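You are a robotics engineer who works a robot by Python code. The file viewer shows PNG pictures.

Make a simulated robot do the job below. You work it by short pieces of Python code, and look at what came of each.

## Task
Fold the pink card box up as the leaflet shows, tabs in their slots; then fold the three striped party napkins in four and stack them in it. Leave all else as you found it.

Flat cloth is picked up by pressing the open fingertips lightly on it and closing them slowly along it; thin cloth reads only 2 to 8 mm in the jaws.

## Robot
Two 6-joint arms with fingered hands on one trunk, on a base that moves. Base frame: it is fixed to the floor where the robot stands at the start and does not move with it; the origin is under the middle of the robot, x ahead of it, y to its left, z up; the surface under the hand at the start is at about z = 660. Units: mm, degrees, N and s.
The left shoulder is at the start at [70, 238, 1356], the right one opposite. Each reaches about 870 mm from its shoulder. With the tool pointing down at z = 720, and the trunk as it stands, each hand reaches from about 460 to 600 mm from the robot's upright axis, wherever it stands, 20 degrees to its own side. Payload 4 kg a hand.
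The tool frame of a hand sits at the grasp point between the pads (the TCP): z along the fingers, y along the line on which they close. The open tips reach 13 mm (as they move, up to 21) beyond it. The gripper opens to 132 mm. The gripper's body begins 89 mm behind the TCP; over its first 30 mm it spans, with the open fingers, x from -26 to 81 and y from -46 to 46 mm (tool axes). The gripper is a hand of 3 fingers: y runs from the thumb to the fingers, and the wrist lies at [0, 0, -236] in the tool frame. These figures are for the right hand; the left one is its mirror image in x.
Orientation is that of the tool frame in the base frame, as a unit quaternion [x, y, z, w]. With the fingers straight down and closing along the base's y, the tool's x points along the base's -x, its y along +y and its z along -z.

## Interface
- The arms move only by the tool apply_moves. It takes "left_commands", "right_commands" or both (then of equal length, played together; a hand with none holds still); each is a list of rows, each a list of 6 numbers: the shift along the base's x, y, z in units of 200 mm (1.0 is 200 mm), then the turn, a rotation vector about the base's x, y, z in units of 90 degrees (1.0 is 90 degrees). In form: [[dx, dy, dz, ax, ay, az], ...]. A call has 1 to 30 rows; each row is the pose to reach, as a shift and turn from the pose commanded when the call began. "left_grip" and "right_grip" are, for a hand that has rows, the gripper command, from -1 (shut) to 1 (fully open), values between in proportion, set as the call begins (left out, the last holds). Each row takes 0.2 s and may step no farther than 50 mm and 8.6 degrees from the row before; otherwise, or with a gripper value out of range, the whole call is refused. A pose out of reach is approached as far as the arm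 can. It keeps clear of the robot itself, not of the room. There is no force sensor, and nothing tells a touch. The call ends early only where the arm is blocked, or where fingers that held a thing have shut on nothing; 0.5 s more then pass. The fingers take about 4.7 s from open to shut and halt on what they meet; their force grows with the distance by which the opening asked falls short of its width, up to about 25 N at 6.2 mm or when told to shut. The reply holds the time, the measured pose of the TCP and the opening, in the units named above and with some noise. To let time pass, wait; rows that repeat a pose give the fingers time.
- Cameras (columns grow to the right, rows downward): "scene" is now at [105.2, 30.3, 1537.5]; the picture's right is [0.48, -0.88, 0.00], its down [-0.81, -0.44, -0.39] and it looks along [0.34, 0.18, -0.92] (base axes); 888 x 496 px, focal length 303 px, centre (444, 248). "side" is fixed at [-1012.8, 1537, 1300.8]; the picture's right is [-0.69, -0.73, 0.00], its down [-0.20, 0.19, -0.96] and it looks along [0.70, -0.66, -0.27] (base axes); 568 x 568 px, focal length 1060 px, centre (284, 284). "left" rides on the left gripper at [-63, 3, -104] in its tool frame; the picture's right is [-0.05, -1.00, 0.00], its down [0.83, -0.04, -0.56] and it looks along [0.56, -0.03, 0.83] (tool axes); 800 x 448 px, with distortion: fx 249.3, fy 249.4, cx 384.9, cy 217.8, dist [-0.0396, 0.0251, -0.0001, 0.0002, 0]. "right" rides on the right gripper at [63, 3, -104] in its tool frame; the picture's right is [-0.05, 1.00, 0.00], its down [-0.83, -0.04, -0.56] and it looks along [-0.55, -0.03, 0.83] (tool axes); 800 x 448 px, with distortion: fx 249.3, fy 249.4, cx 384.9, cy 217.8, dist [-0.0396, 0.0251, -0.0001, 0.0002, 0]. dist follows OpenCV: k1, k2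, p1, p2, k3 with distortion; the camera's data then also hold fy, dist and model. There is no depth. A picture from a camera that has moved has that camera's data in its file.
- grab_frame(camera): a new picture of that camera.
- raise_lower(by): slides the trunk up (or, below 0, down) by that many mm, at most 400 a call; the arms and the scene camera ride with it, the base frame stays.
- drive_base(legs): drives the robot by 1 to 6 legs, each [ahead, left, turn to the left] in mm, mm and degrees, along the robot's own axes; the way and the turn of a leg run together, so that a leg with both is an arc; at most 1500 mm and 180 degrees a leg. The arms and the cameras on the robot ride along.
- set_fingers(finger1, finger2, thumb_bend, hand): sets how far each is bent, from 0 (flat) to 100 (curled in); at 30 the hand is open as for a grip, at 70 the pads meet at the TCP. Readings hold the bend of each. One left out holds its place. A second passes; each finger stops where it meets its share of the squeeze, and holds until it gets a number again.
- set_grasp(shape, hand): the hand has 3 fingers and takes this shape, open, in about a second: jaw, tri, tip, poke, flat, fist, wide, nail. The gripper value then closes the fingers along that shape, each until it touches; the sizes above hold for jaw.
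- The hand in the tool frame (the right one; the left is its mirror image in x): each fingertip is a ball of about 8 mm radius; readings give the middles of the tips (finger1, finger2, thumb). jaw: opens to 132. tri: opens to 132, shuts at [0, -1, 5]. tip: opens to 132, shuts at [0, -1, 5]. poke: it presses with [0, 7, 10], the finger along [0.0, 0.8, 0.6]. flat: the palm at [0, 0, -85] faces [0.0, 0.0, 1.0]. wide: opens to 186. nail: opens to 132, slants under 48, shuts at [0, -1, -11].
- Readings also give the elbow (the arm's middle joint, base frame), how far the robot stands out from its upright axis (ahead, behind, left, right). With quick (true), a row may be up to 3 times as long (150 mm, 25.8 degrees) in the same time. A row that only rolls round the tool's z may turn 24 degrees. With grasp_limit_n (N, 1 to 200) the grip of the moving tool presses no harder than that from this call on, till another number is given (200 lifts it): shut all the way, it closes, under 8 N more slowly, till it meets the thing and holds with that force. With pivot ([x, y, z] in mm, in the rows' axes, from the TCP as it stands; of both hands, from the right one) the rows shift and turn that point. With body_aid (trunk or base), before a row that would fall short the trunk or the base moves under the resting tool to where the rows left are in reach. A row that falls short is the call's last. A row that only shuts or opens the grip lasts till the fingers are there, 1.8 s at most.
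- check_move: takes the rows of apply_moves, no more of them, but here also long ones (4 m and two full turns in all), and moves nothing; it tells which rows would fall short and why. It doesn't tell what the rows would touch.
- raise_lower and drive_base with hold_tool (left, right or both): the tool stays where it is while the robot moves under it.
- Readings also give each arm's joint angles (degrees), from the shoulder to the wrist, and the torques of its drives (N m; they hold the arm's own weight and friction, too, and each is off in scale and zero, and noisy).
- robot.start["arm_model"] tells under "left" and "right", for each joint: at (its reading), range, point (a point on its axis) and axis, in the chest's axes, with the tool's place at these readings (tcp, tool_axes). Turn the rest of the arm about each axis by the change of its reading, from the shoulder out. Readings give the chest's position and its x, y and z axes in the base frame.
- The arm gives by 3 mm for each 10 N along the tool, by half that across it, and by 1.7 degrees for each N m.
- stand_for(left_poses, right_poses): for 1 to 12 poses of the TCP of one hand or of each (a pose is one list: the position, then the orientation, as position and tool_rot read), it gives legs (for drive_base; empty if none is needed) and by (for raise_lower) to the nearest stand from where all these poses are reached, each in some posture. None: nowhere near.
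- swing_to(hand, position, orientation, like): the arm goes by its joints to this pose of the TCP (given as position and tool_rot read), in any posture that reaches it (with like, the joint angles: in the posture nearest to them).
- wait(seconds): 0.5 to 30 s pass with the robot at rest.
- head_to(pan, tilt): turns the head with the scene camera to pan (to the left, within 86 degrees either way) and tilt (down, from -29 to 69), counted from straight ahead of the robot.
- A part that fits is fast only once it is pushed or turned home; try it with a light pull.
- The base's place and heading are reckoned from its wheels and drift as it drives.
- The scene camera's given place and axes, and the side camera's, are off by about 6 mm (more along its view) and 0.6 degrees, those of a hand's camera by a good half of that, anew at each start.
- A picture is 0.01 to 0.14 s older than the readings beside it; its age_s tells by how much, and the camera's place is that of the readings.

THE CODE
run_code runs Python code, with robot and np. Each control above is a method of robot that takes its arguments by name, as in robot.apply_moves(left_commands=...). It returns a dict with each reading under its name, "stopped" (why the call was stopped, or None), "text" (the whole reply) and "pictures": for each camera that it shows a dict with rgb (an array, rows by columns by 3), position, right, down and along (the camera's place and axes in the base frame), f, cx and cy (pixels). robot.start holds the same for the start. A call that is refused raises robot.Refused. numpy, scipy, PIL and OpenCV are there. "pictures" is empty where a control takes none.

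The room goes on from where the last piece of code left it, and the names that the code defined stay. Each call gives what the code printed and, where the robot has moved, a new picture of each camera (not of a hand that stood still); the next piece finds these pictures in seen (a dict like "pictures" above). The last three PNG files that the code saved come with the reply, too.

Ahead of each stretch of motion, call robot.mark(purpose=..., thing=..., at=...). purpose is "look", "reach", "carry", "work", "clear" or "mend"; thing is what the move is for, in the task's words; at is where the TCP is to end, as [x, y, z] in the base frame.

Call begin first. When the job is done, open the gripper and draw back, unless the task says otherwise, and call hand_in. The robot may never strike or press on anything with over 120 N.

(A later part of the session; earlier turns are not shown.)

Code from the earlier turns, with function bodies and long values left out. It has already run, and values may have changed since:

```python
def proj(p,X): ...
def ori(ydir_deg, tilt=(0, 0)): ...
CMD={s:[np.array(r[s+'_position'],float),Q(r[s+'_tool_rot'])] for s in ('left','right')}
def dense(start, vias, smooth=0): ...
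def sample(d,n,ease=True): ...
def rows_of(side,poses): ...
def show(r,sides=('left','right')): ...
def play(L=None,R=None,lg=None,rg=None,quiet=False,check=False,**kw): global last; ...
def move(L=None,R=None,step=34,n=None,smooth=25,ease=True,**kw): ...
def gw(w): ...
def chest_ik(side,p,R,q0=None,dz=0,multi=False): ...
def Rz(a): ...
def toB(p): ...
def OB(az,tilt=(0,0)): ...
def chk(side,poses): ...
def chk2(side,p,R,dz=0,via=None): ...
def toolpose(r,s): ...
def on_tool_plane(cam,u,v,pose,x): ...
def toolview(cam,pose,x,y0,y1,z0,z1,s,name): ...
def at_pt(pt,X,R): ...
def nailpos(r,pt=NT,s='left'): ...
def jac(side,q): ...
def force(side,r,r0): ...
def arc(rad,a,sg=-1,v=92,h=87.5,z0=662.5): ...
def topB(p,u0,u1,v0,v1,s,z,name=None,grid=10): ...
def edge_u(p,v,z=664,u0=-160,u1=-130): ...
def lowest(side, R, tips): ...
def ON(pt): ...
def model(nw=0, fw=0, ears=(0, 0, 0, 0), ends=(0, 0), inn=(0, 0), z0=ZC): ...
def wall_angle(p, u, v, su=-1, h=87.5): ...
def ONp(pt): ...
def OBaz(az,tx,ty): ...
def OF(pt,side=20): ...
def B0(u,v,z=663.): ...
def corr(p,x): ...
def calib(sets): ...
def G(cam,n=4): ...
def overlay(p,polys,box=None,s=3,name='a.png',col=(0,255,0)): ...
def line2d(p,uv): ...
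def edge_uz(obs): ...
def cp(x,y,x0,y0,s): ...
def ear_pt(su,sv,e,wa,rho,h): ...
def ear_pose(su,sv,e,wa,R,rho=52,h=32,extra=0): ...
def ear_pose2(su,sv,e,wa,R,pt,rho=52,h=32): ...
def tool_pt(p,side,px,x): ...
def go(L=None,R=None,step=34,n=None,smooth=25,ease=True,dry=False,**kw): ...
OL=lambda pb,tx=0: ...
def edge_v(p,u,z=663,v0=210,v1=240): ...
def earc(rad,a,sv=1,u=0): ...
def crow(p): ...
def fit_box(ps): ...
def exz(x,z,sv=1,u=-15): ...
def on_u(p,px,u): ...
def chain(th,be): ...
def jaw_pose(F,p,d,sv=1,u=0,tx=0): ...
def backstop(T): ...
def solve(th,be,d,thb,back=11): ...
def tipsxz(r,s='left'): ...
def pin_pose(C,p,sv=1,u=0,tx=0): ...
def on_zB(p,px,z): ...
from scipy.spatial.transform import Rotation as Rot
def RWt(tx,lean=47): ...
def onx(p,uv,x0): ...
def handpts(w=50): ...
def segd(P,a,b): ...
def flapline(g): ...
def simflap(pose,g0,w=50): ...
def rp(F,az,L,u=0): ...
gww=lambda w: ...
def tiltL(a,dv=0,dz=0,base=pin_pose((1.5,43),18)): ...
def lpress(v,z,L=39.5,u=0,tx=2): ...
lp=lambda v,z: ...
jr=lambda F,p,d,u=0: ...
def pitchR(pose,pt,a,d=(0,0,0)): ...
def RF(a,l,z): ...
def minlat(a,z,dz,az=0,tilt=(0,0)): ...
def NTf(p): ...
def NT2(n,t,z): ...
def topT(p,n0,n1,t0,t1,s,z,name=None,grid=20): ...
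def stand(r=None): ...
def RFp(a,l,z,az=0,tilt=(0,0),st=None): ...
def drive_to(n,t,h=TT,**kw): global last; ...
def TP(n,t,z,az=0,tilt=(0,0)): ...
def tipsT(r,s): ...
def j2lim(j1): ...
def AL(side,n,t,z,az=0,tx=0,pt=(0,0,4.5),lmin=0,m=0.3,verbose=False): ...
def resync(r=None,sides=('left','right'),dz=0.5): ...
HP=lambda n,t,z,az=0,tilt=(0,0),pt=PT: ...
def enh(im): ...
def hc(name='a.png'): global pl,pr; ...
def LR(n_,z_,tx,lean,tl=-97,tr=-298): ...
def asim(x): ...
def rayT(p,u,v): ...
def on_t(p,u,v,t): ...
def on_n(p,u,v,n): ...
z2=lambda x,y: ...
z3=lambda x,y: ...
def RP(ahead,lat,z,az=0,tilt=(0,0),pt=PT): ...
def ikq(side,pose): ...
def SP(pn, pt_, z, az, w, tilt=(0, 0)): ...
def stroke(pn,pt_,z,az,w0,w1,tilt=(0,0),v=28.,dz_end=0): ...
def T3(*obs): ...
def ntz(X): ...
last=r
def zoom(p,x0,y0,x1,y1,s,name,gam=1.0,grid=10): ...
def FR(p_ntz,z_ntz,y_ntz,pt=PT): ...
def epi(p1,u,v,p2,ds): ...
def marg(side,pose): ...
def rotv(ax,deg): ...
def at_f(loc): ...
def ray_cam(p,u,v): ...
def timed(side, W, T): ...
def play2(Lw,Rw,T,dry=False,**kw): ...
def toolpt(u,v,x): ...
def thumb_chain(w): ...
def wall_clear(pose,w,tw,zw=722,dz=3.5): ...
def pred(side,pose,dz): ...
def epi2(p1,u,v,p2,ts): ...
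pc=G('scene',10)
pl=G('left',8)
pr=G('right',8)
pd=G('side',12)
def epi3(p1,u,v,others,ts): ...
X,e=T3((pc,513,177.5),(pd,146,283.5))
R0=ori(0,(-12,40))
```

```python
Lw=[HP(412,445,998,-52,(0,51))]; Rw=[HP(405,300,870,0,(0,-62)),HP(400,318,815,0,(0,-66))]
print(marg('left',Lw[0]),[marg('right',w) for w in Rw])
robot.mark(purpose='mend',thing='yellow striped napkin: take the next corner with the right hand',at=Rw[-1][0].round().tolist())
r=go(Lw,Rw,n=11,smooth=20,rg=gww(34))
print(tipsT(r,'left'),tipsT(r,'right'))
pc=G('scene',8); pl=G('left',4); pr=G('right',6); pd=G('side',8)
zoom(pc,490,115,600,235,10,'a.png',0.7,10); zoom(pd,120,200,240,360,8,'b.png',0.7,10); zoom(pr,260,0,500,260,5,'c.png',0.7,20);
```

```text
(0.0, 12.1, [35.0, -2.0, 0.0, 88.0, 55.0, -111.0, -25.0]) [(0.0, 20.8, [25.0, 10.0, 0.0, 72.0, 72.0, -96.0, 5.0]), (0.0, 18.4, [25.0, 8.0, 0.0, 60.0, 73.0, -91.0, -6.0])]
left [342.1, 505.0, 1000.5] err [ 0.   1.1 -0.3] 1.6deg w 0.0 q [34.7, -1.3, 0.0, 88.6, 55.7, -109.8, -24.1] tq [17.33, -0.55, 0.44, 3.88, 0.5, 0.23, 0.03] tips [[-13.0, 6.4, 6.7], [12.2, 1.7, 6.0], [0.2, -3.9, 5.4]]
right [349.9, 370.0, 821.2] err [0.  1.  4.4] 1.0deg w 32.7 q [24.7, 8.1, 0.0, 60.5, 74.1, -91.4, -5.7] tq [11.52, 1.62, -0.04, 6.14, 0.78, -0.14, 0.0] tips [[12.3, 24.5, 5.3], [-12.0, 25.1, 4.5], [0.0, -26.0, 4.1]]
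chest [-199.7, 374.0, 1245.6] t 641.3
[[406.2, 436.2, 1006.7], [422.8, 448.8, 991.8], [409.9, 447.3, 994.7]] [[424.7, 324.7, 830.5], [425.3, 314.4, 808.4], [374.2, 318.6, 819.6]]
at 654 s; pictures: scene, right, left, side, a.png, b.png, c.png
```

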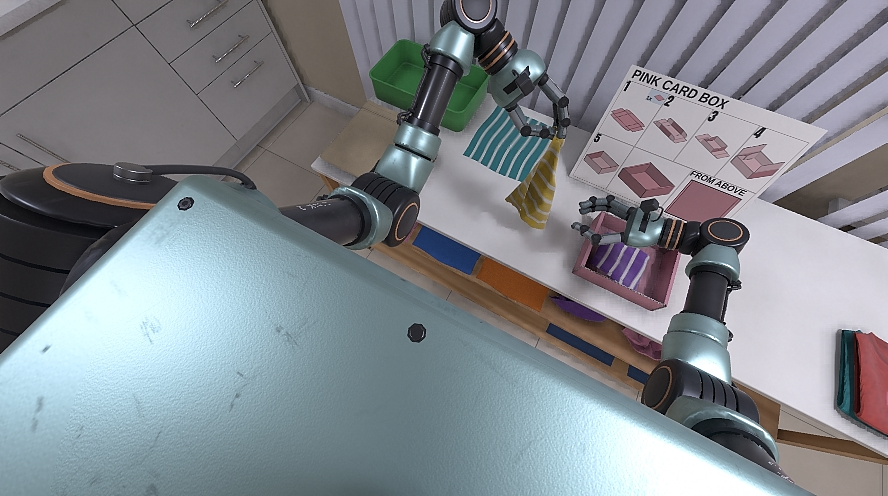

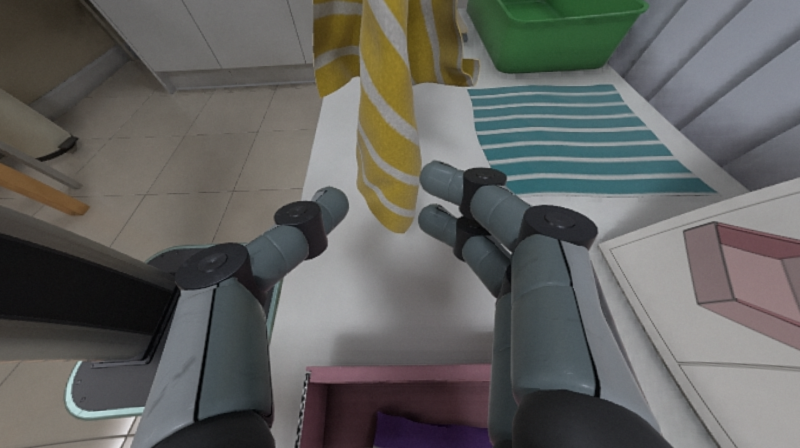

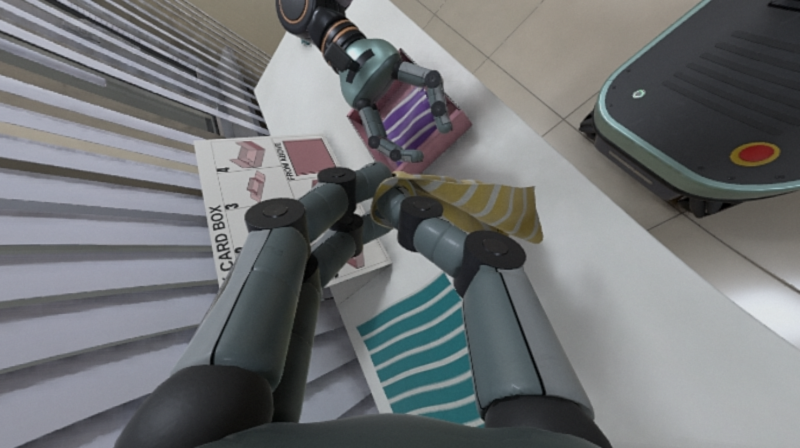

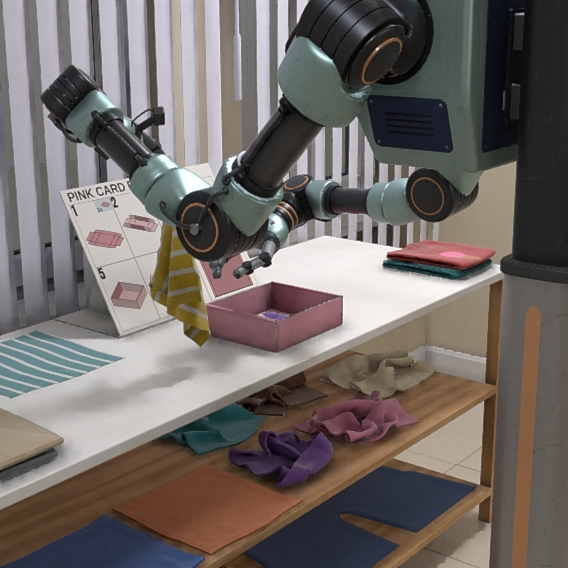

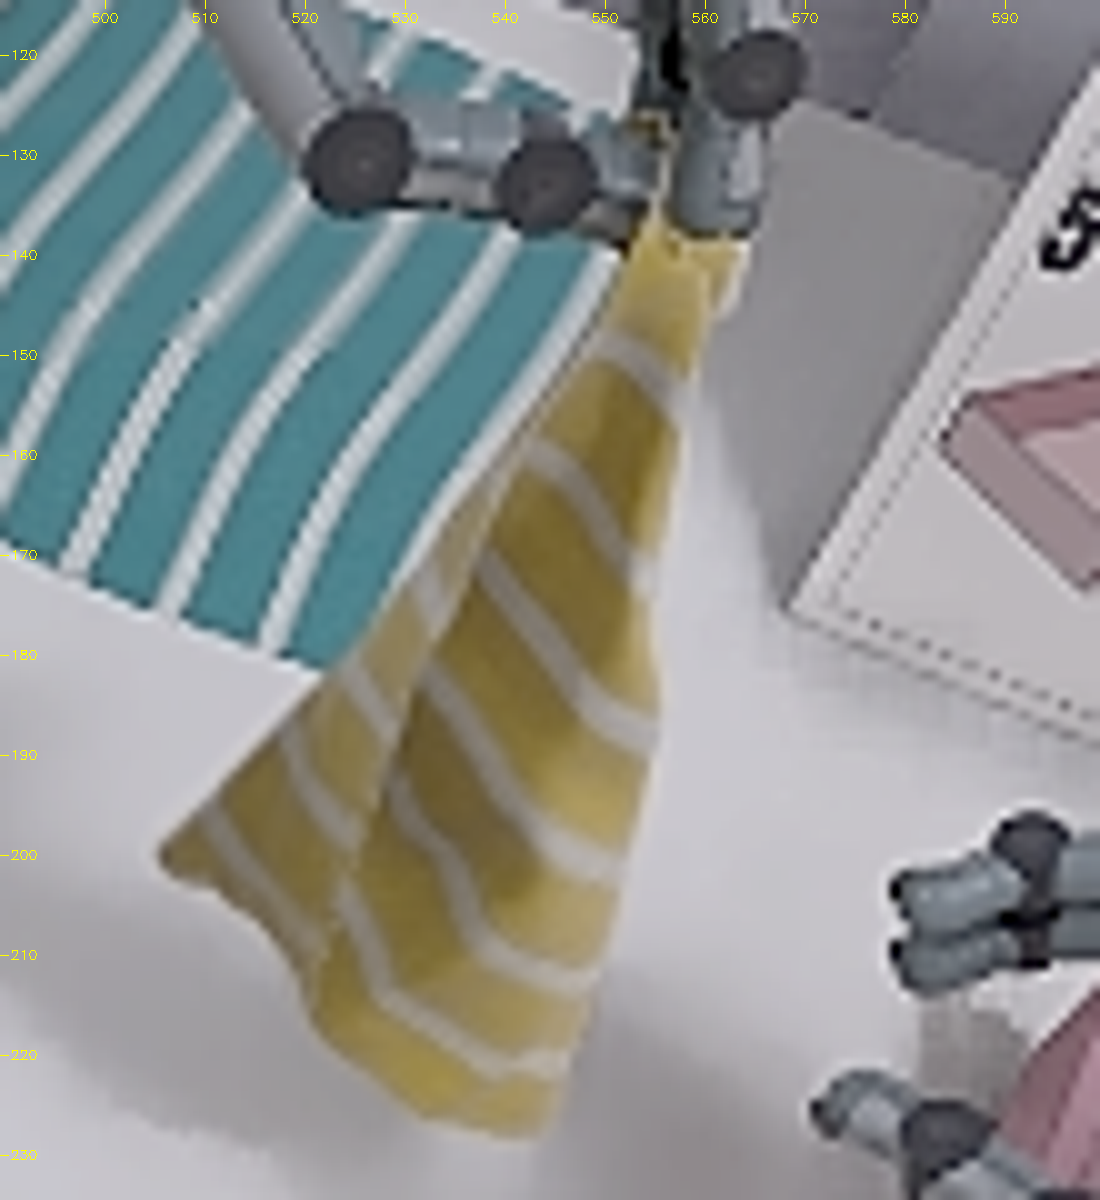

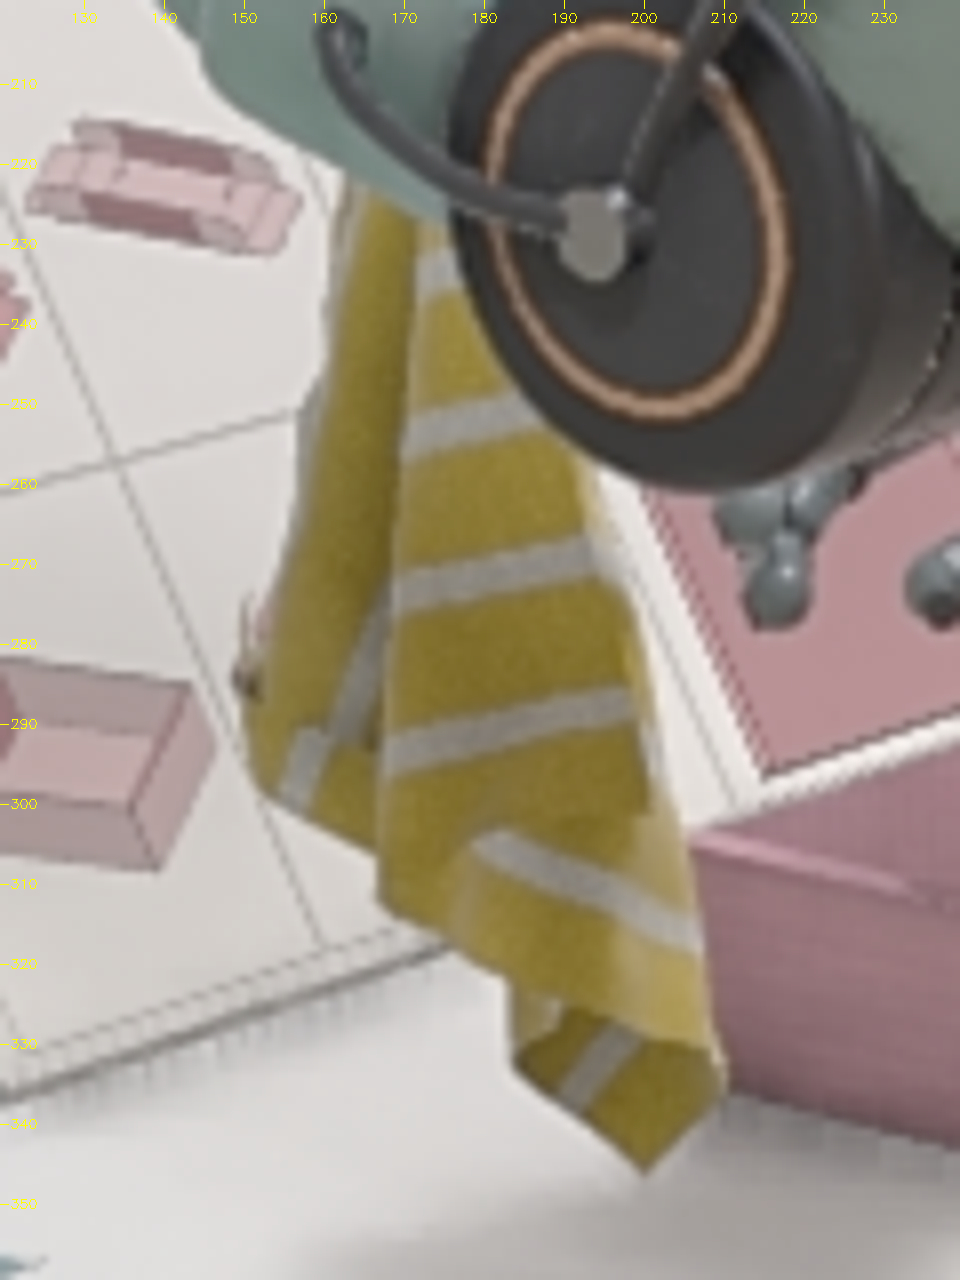

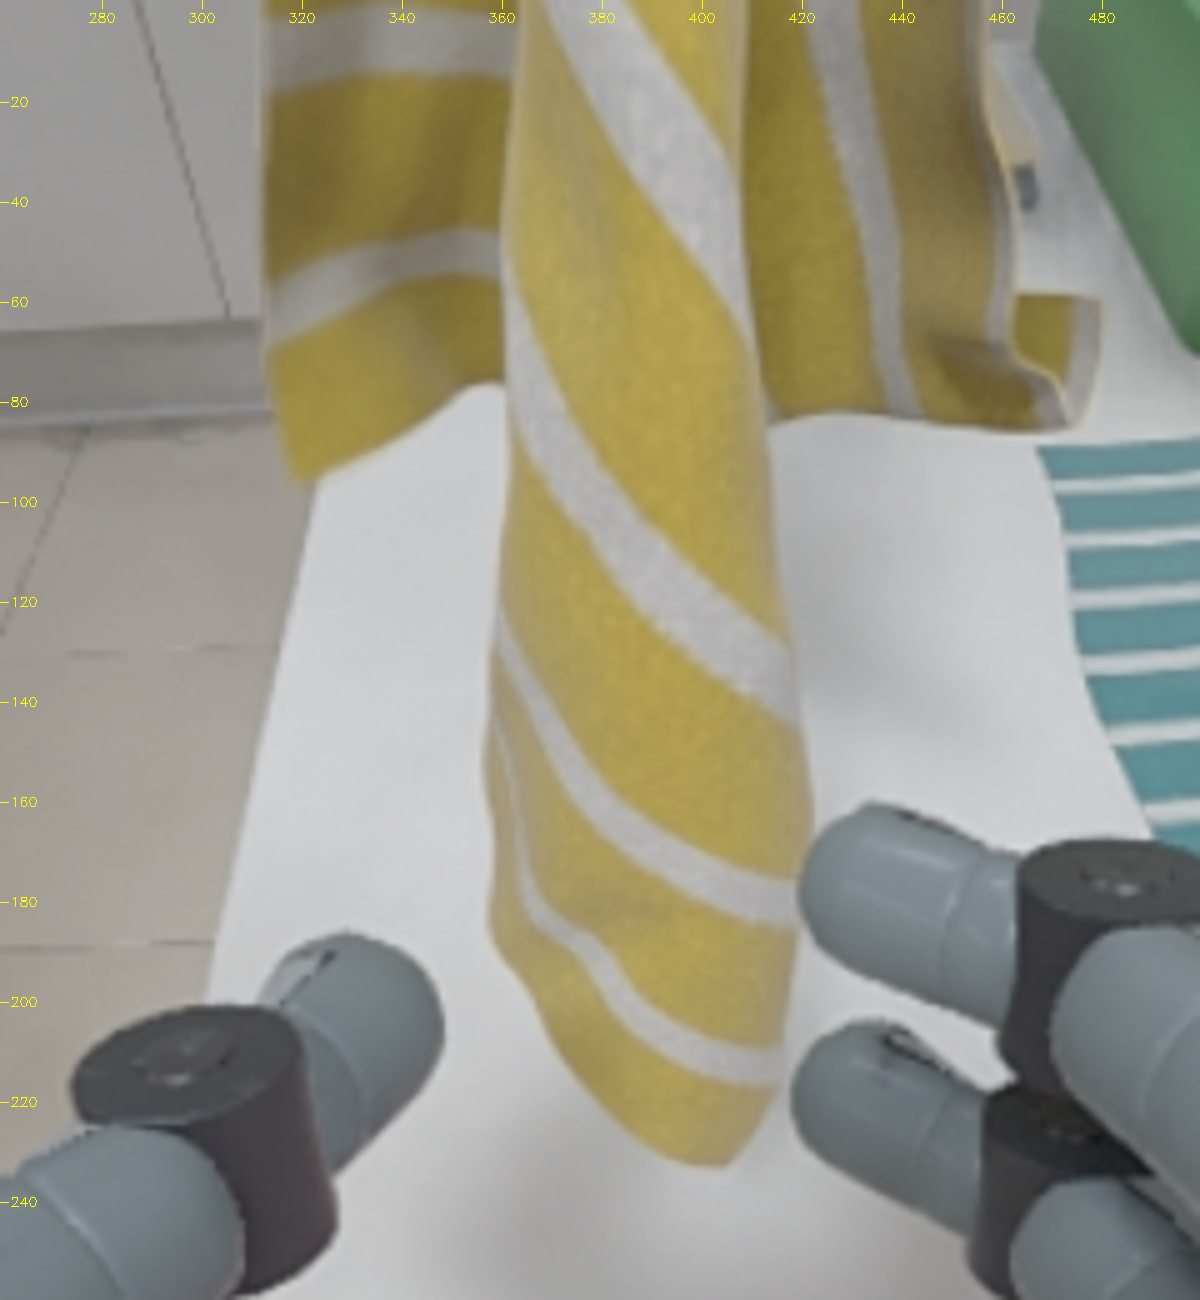

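```python
for nm,obs in [('B',[(pr,320,96),(pc,505.5,200),(pd,167,312)]),('k7 edge',[(pr,313,62),(pc,510.5,195),(pd,168,294)]),('k6 edge',[(pr,312.5,11),(pc,518,187.5),(pd,169,274)]),('D',[(pr,479.5,59),(pd,150,274.5)]),('Dfold',[(pr,472,85),(pd,150,286)]),('A',[(pc,540,228),(pr,402,232)]),('A2',[(pd,200,346),(pc,540,228)])]:
    X,e=T3(*obs); print(nm,ntz(X),np.round(e,1).tolist(),proj(pl,X).round(),proj(pd,X).round(),proj(pc,X).round())
for uv in [(355,76),(345,50),(345,8),(440,83),(460,40)]:
    print(uv); epi3(pr,*uv,[pc,pd,pl],[420,440,460,480,500])
zoom(pl,380,150,560,270,7,'a.png',0.7,10);
```

```text
B [360.6 488.5 793.1] [[22.6, -15.2], [-2.6, 5.2], [10.0, -0.2]] [556. 232.] [177. 312.] [503. 205.]
k7 edge [361.3 484.  823.2] [[23.4, -13.2], [-3.5, 4.1], [10.0, -0.8]] [551. 226.] [178. 293.] [507. 199.]
k6 edge [367.7 477.1 856.1] [[22.2, -7.9], [-4.1, 2.8], [8.4, -2.0]] [536. 222.] [177. 272.] [514. 190.]
D [471.  437.7 827.9] [[-1.7, 2.4], [-0.5, -0.8]] [433. 251.] [149. 274.] [544. 172.]
Dfold [470.7 439.3 807.9] [[-1.5, 2.0], [-0.6, -0.8]] [441. 252.] [149. 285.] [541. 177.]
A [413.4 379.5 683.2] [[-0.0, -0.0], [-0.0, 0.0]] [478. 200.] [200. 352.] [540. 228.]
A2 [408.7 381.  694. ] [[1.0, 0.5], [-0.1, -0.7]] [479. 198.] [201. 347.] [540. 227.]
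(355, 76)
    [382.0, 420.0, 830.0] [[537.0, 202.2], [195.1, 278.4], [487.0, 188.8]]
    [380.0, 440.0, 820.0] [[527.4, 201.7], [188.3, 287.1], [503.5, 203.2]]
    [377.0, 460.0, 810.0] [[518.0, 201.3], [181.3, 296.0], [520.1, 217.9]]
    [375.0, 480.0, 800.0] [[509.0, 200.8], [174.2, 305.1], [536.9, 232.6]]
    [372.0, 500.0, 790.0] [[500.3, 200.4], [167.0, 314.2], [553.7, 247.4]]
(345, 50)
    [378.0, 420.0, 847.0] [[538.4, 199.7], [196.6, 269.3], [486.1, 182.9]]
    [375.0, 440.0, 838.0] [[528.6, 198.9], [189.9, 276.9], [503.7, 197.7]]
    [372.0, 460.0, 830.0] [[519.1, 198.2], [183.1, 284.7], [521.6, 212.8]]
    [369.0, 480.0, 822.0] [[509.9, 197.5], [176.1, 292.7], [539.9, 228.2]]
    [366.0, 500.0, 814.0] [[501.0, 196.8], [169.1, 300.7], [558.6, 243.9]]
(345, 8)
    [382.0, 420.0, 868.0] [[541.9, 193.2], [194.5, 256.6], [476.7, 180.9]]
    [380.0, 440.0, 862.0] [[532.1, 191.8], [187.5, 262.8], [494.4, 196.5]]
    [377.0, 460.0, 856.0] [[522.7, 190.4], [180.4, 269.0], [512.7, 212.8]]
    [374.0, 480.0, 850.0] [[513.4, 189.0], [173.2, 275.3], [531.7, 229.7]]
    [372.0, 500.0, 844.0] [[504.4, 187.7], [165.8, 281.8], [551.6, 247.4]]
(440, 83)
    [441.0, 420.0, 822.0] [[545.6, 185.2], [169.5, 277.5], [446.2, 223.7]]
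    [446.0, 440.0, 811.0] [[537.1, 183.2], [159.7, 286.0], [456.6, 240.2]]
    [450.0, 460.0, 800.0] [[528.9, 181.3], [149.8, 294.5], [466.7, 256.3]]
    [454.0, 480.0, 789.0] [[521.1, 179.5], [139.8, 303.1], [476.6, 272.2]]
    [458.0, 500.0, 778.0] [[513.6, 177.7], [129.7, 311.9], [486.4, 287.8]]
(460, 40)
    [450.0, 420.0, 848.0] [[550.5, 175.9], [165.2, 261.9], [430.8, 226.7]]
    [455.0, 440.0, 840.0] [[542.2, 173.0], [154.9, 268.5], [440.1, 244.7]]
    [460.0, 460.0, 832.0] [[534.2, 170.1], [144.5, 275.1], [449.4, 262.6]]
    [466.0, 480.0, 824.0] [[526.4, 167.4], [133.9, 281.8], [458.6, 280.4]]
    [471.0, 500.0, 816.0] [[519.0, 164.7], [123.3, 288.6], [467.8, 298.1]]
at 654 s; pictures: a.png
```

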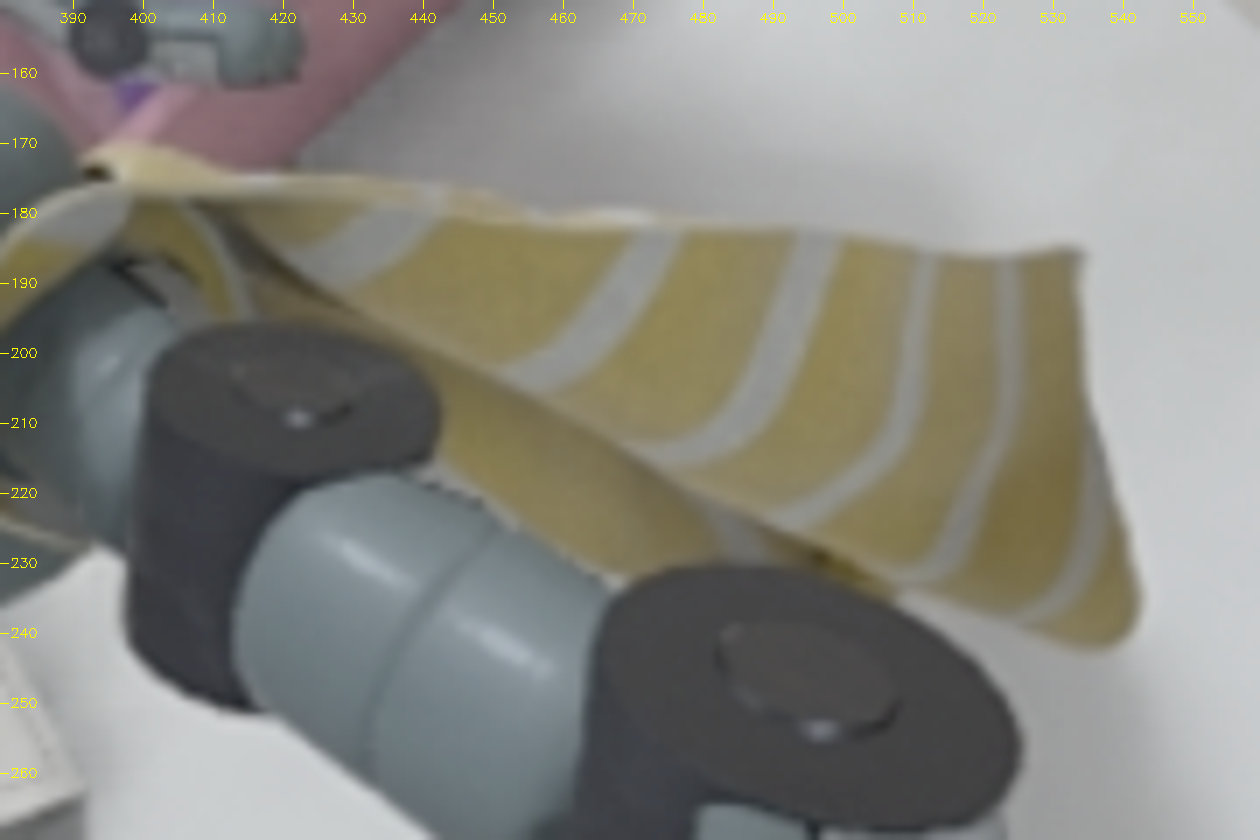

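```python
PTS={}
for nm,obs in [('B',[(pr,320,96),(pl,534.5,185)]),('k7',[(pr,313,62),(pl,523.5,186)]),('k6',[(pr,312.5,11),(pl,512,185)]),('e3a',[(pr,345,82),(pl,534.5,203)]),('k7b',[(pr,345,50),(pl,523.5,208)])]:
    X,e=T3(*obs); PTS[nm]=ntz(X); print(nm,ntz(X),np.round(e,1).tolist(),'side',proj(pd,X).round(1),'scene',proj(pc,X).round(1))
```

```text
B [347.2 440.9 806.5] [[-1.2, 0.1], [-0.7, 0.8]] side [202.7 298.6] scene [520.1 215.2]
k7 [352.8 440.5 833.1] [[3.6, -0.3], [1.9, -2.3]] side [199.9 282.3] scene [523.9 207.6]
k6 [360.4 441.2 862.8] [[3.3, -0.2], [1.6, -1.9]] side [195.7 264.2] scene [528.4 197.8]
e3a [362.9 456.5 808.4] [[-6.1, 0.5], [-4.1, 3.8]] side [189.1 298. ] scene [516.8 206.8]
k7b [370.3 458.1 832.3] [[-2.7, 0.3], [-1.7, 1.6]] side [184.7 283.4] scene [519.8 198.7]
at 654 s; pictures: none, as the robot has not moved
```

```python
g=np.array([364.5,453.5,820.])
for zt in ([0.5,0.8,-0.33],[0.4,0.86,-0.3],[0.3,0.9,-0.3],[0.35,0.92,-0.15]):
    zt=np.array(zt); yR=np.array([0.8,-0.5,-0.15]); print(zt,marg('right',FR(g,zt,yR)),marg('right',FR(g-45*zt,zt,yR))[:2])
```

```text
[ 0.5   0.8  -0.33] (0.0, -7.7, [-5.0, -17.0, 0.0, 94.0, 52.0, -60.0, 18.0]) (0.0, -3.1)
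[ 0.4   0.86 -0.3 ] (0.0, -3.8, [-1.0, -13.0, 0.0, 89.0, 59.0, -65.0, 17.0]) (0.0, 1.6)
[ 0.3  0.9 -0.3] (0.0, -1.5, [4.0, -10.0, 0.0, 84.0, 62.0, -70.0, 17.0]) (0.0, 4.2)
[ 0.35  0.92 -0.15] (0.0, -0.1, [3.0, -9.0, 0.0, 79.0, 75.0, -66.0, 6.0]) (0.0, 5.4)
at 654 s; pictures: none, as the robot has not moved
```

```python
sh=np.array([22,-42,0.]); g=np.array([364.5,453.5,820.])+sh
zt=np.array([0.47,0.85,-0.24]); yR=np.array([0.84,-0.5,-0.12])
Lw=[HP(412+11,445-18,998,-52,(0,51)),HP(412+22,445-42,998,-52,(0,51))]
Rw=[FR((362,322,826),[0.3,0.9,-0.3],yR),FR(g-55*zt-[0,0,4],zt,yR)]
print(marg('left',Lw[-1]),[marg('right',w) for w in Rw],marg('right',FR(g,zt,yR)))
robot.mark(purpose='mend',thing='yellow striped napkin: take the next corner with the right hand',at=Rw[-1][0].round().tolist())
r=play2(Lw,Rw,[5,11],rg=gww(28))
print(tipsT(r,'left'),tipsT(r,'right'))
pc=G('scene',8); pl=G('left',4); pr=G('right',6)
zoom(pc,510,140,610,250,10,'a.png',0.7,10); zoom(pl,440,110,600,260,7,'b.png',0.7,10); zoom(pr,300,20,500,240,6,'c.png',0.7,20);
```

```text
(0.0, 7.4, [39.0, -8.0, 0.0, 81.0, 48.0, -108.0, -28.0]) [(0.0, 18.7, [3.0, 10.0, 0.0, 87.0, 81.0, -72.0, 16.0]), (0.0, 9.9, [-4.0, 1.0, 0.0, 93.0, 76.0, -61.0, 14.0])] (0.0, 2.7, [1.0, -6.0, 0.0, 86.0, 70.0, -60.0, 11.0])
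left [370.4, 466.3, 999.7] err [ 0.4  0.8 -1.1] 1.4deg w 0.0 q [38.4, -7.5, 0.0, 81.6, 48.5, -107.1, -26.6] tq [17.68, -1.91, 0.53, 3.97, 0.53, 0.17, -0.03] tips [[-13.0, 6.4, 6.7], [12.2, 1.7, 6.0], [0.2, -3.9, 5.4]]
right [301.8, 410.0, 834.8] err [-0.2  0.6  4.5] 1.0deg w 29.4 q [-4.8, 1.1, 0.0, 93.9, 76.8, -60.6, 13.1] tq [5.57, -0.13, -0.04, 6.3, 0.87, 0.0, -0.07] tips [[11.8, 22.4, 4.4], [-12.2, 22.4, 5.8], [-0.4, -22.8, 3.6]]
chest [-200.4, 373.6, 1245.6] t 657.2
[[428.5, 393.8, 1005.9], [445.2, 406.5, 991.1], [432.3, 404.9, 993.9]] [[382.2, 355.5, 842.5], [377.7, 353.4, 819.0], [340.6, 376.1, 836.3]]
at 670 s; pictures: scene, right, left, side, a.png, b.png, c.png
```

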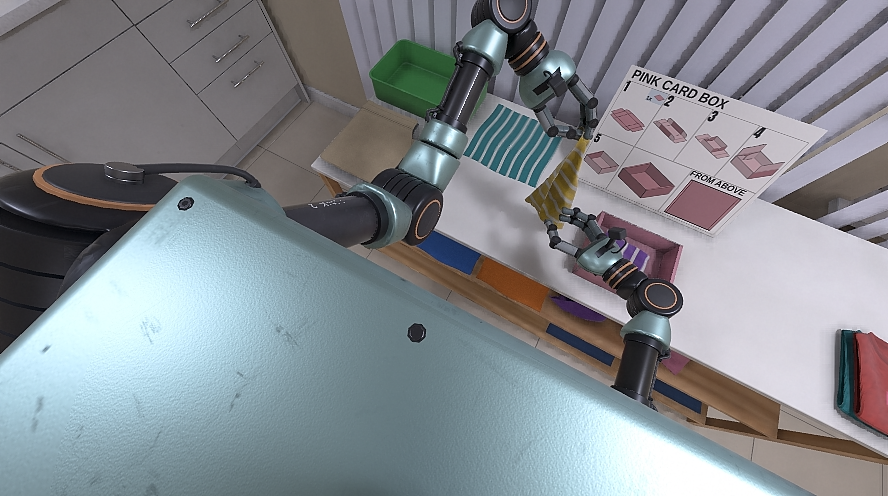

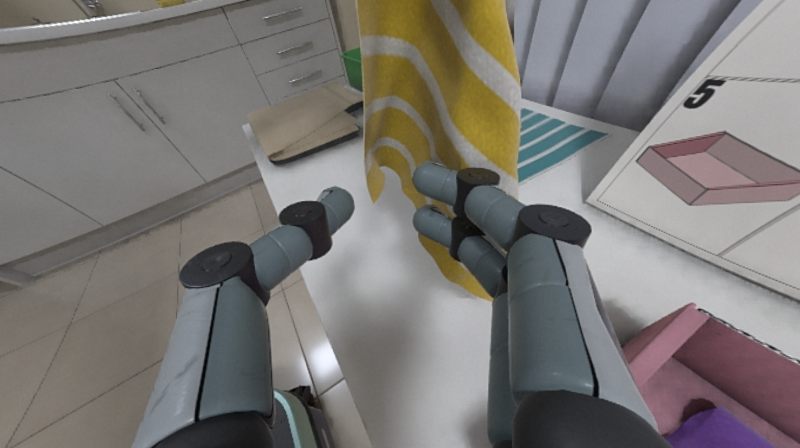

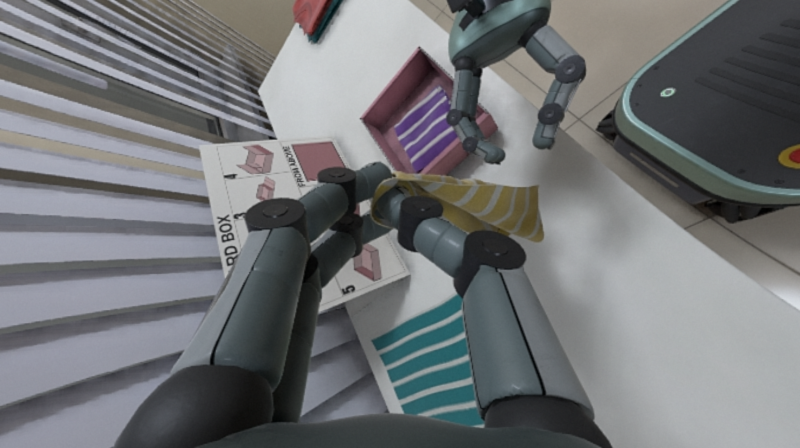

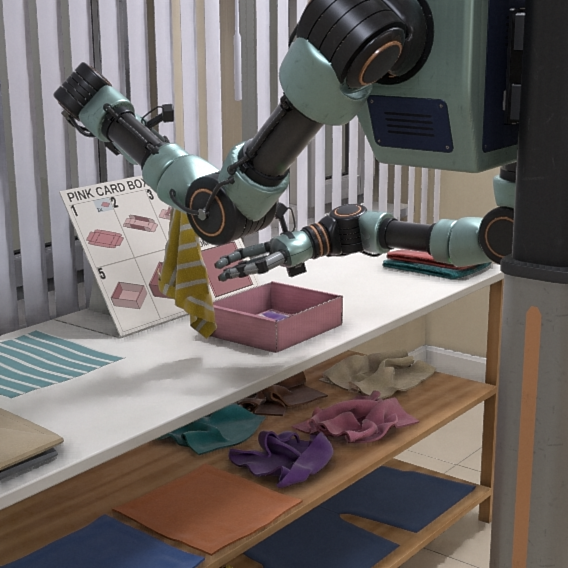

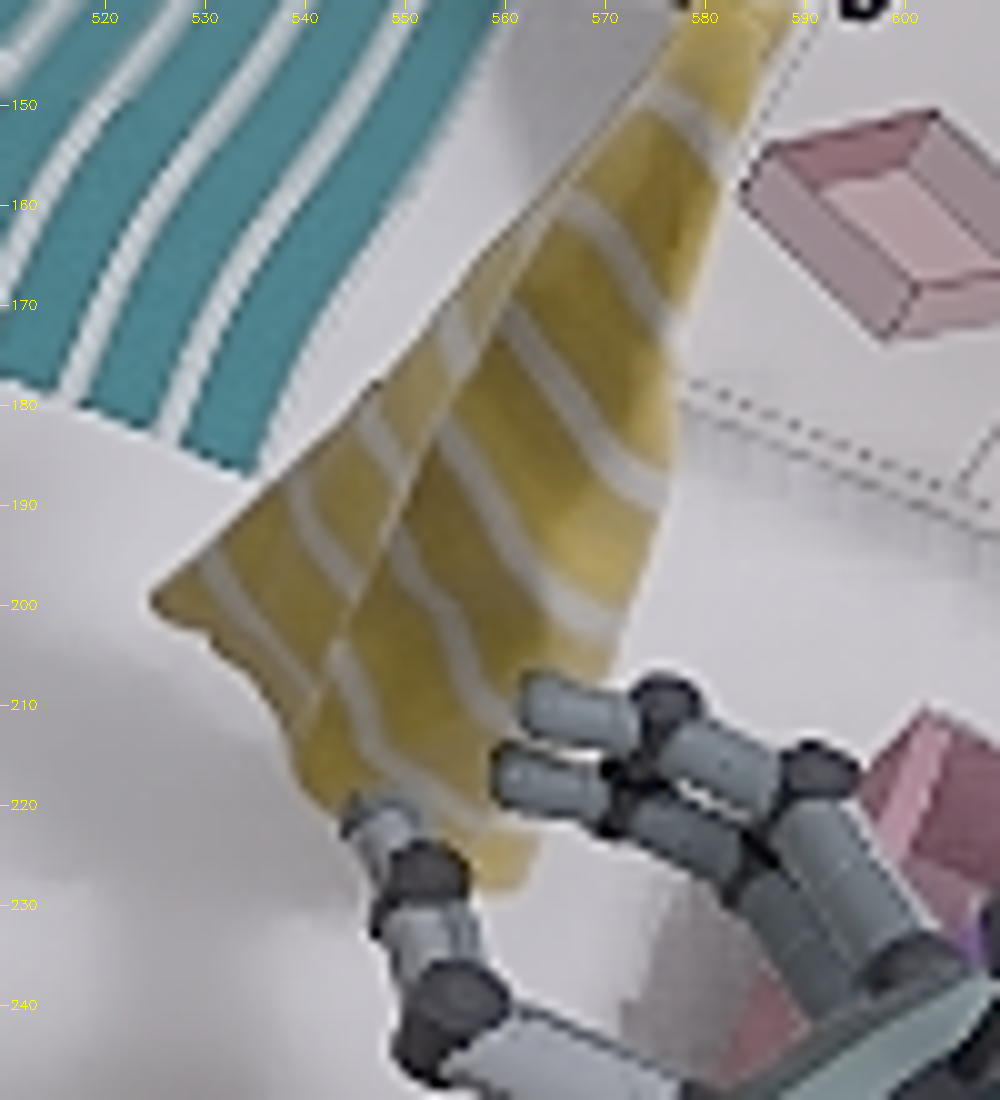

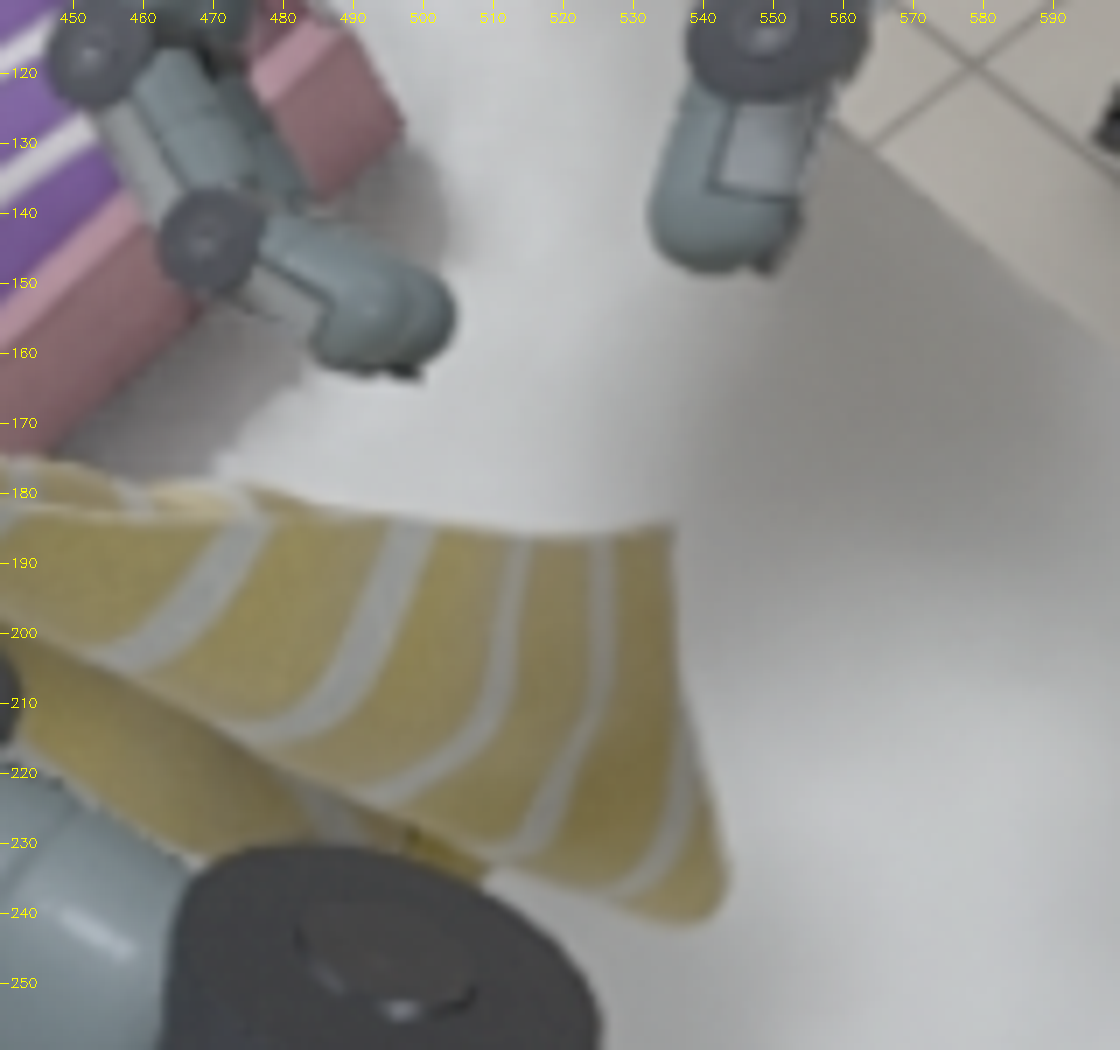

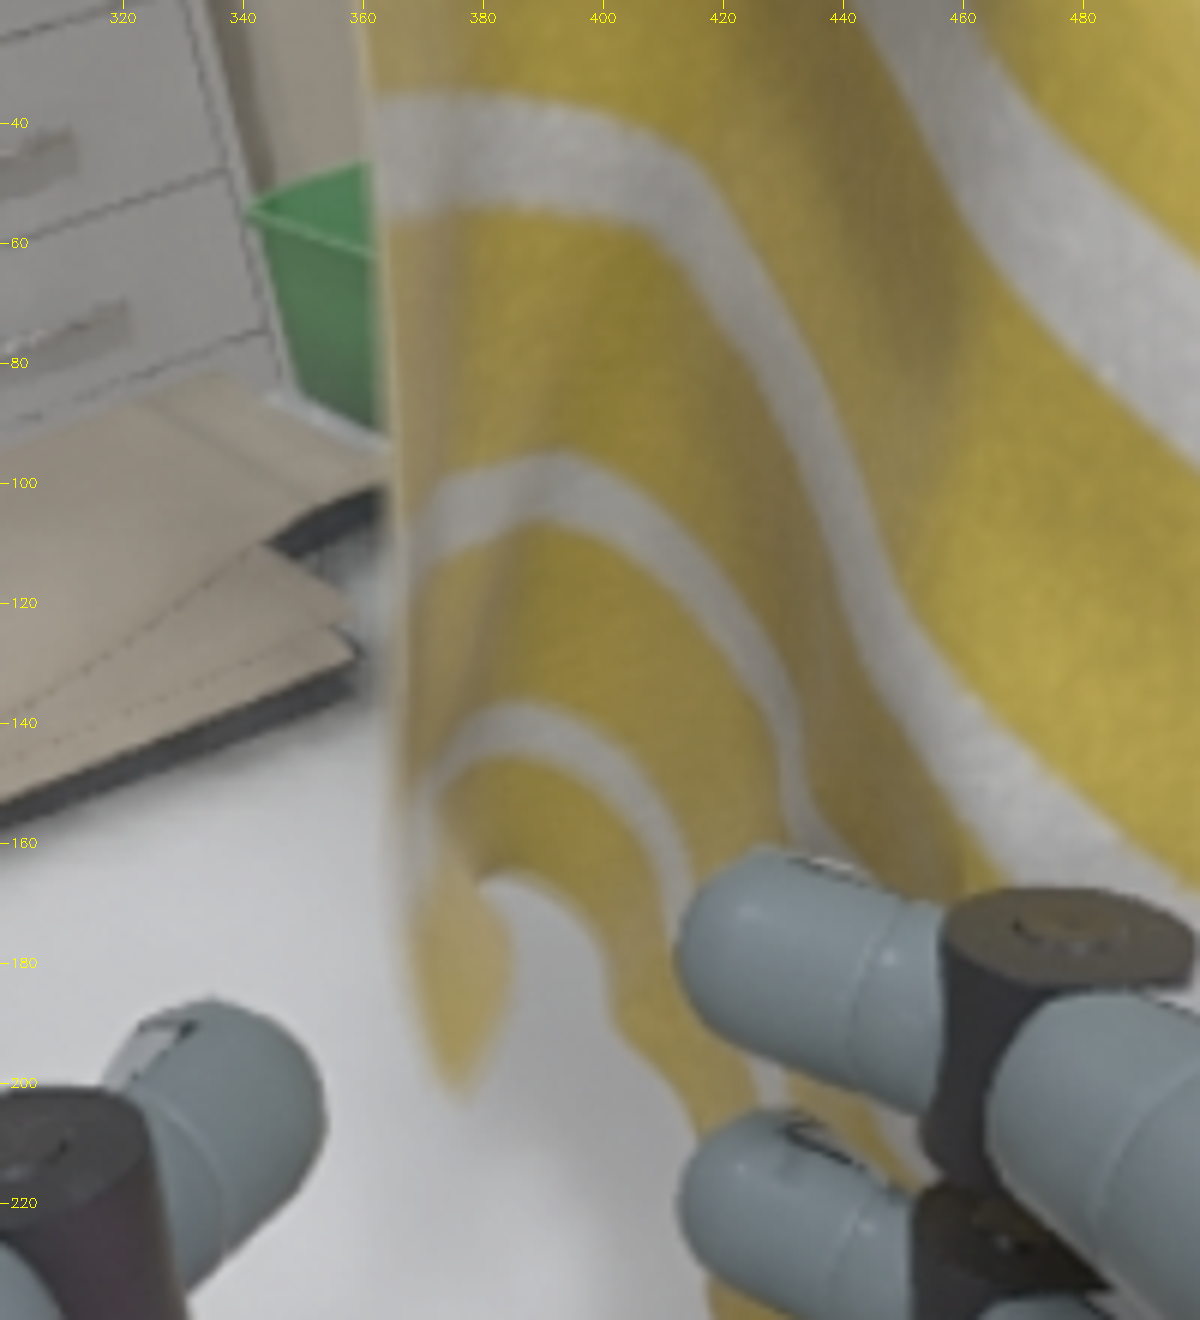

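```python
P,R=toolpose(last,'right')
for nm,obs in [('B',[(pr,376.5,203.5),(pl,535.7,184.3)]),('k7',[(pr,367,165),(pl,525.5,185.7)]),('k6',[(pr,366,113),(pl,514,186)]),('e3',[(pr,385,178),(pl,536.5,205)])]:
    X,e=T3(*obs); print(nm,ntz(X),np.round(e,1).tolist(),(R.T@(X-P)).round(1))
# check of left camera against the right fingertips
for t in last['right_fingertips']: print(proj(pl,P+R@np.array(t)).round(1),proj(pr,P+R@np.array(t)).round(1))
```

```text
B [368.6 399.  803.7] [[-0.4, 0.1], [-0.3, 0.1]] [-22.9  -6.7  43.7]
k7 [374.  401.8 832.5] [[5.2, -1.6], [3.7, -1.4]] [ 6.6 -6.9 42.2]
k6 [381.8 403.2 862.1] [[5.9, -2.0], [4.2, -1.3]] [37.  -4.5 40.4]
e3 [383.5 416.  806.7] [[-3.7, 1.0], [-3.1, 0.8]] [-14.5  -2.9  64.6]
[488.4 153.9] [429.8 179.7]
[496.2 156.2] [427.3 220.2]
[542.1 138.8] [338.2 207. ]
at 670 s; pictures: none, as the robot has not moved
```

```python
p0,R0=CMD['right']
Rw=[(p0+R0@np.array([-3,-5,22.]),R0),(p0+R0@np.array([-4.5,-5,58.]),R0)]
print(marg('right',Rw[-1]))
robot.mark(purpose='mend',thing='yellow striped napkin: take the next corner with the right hand',at=Rw[-1][0].round().tolist())
r=play2(None,Rw,[2,6])
pl=G('left',4); pr=G('right',4)
zoom(pl,440,130,600,260,7,'b.png',0.7,10); zoom(pr,300,80,480,270,6,'c.png',0.7,20);
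```

```text
(0.0, 2.1, [0.0, -7.0, 0.0, 84.0, 70.0, -59.0, 9.0])
right [315.7, 464.4, 817.2] err [-0.5  1.2  4.6] 1.0deg w 29.4 q [-0.3, -6.9, 0.0, 85.4, 71.1, -59.3, 8.8] tq [6.05, -2.99, -0.11, 6.8, 0.69, 0.09, 0.02] tips [[11.8, 22.4, 4.4], [-12.2, 22.4, 5.8], [-0.4, -22.8, 3.6]]
chest [-200.4, 374.2, 1245.6] t 671.1
at 675 s; pictures: scene, right, side, b.png, c.png
```

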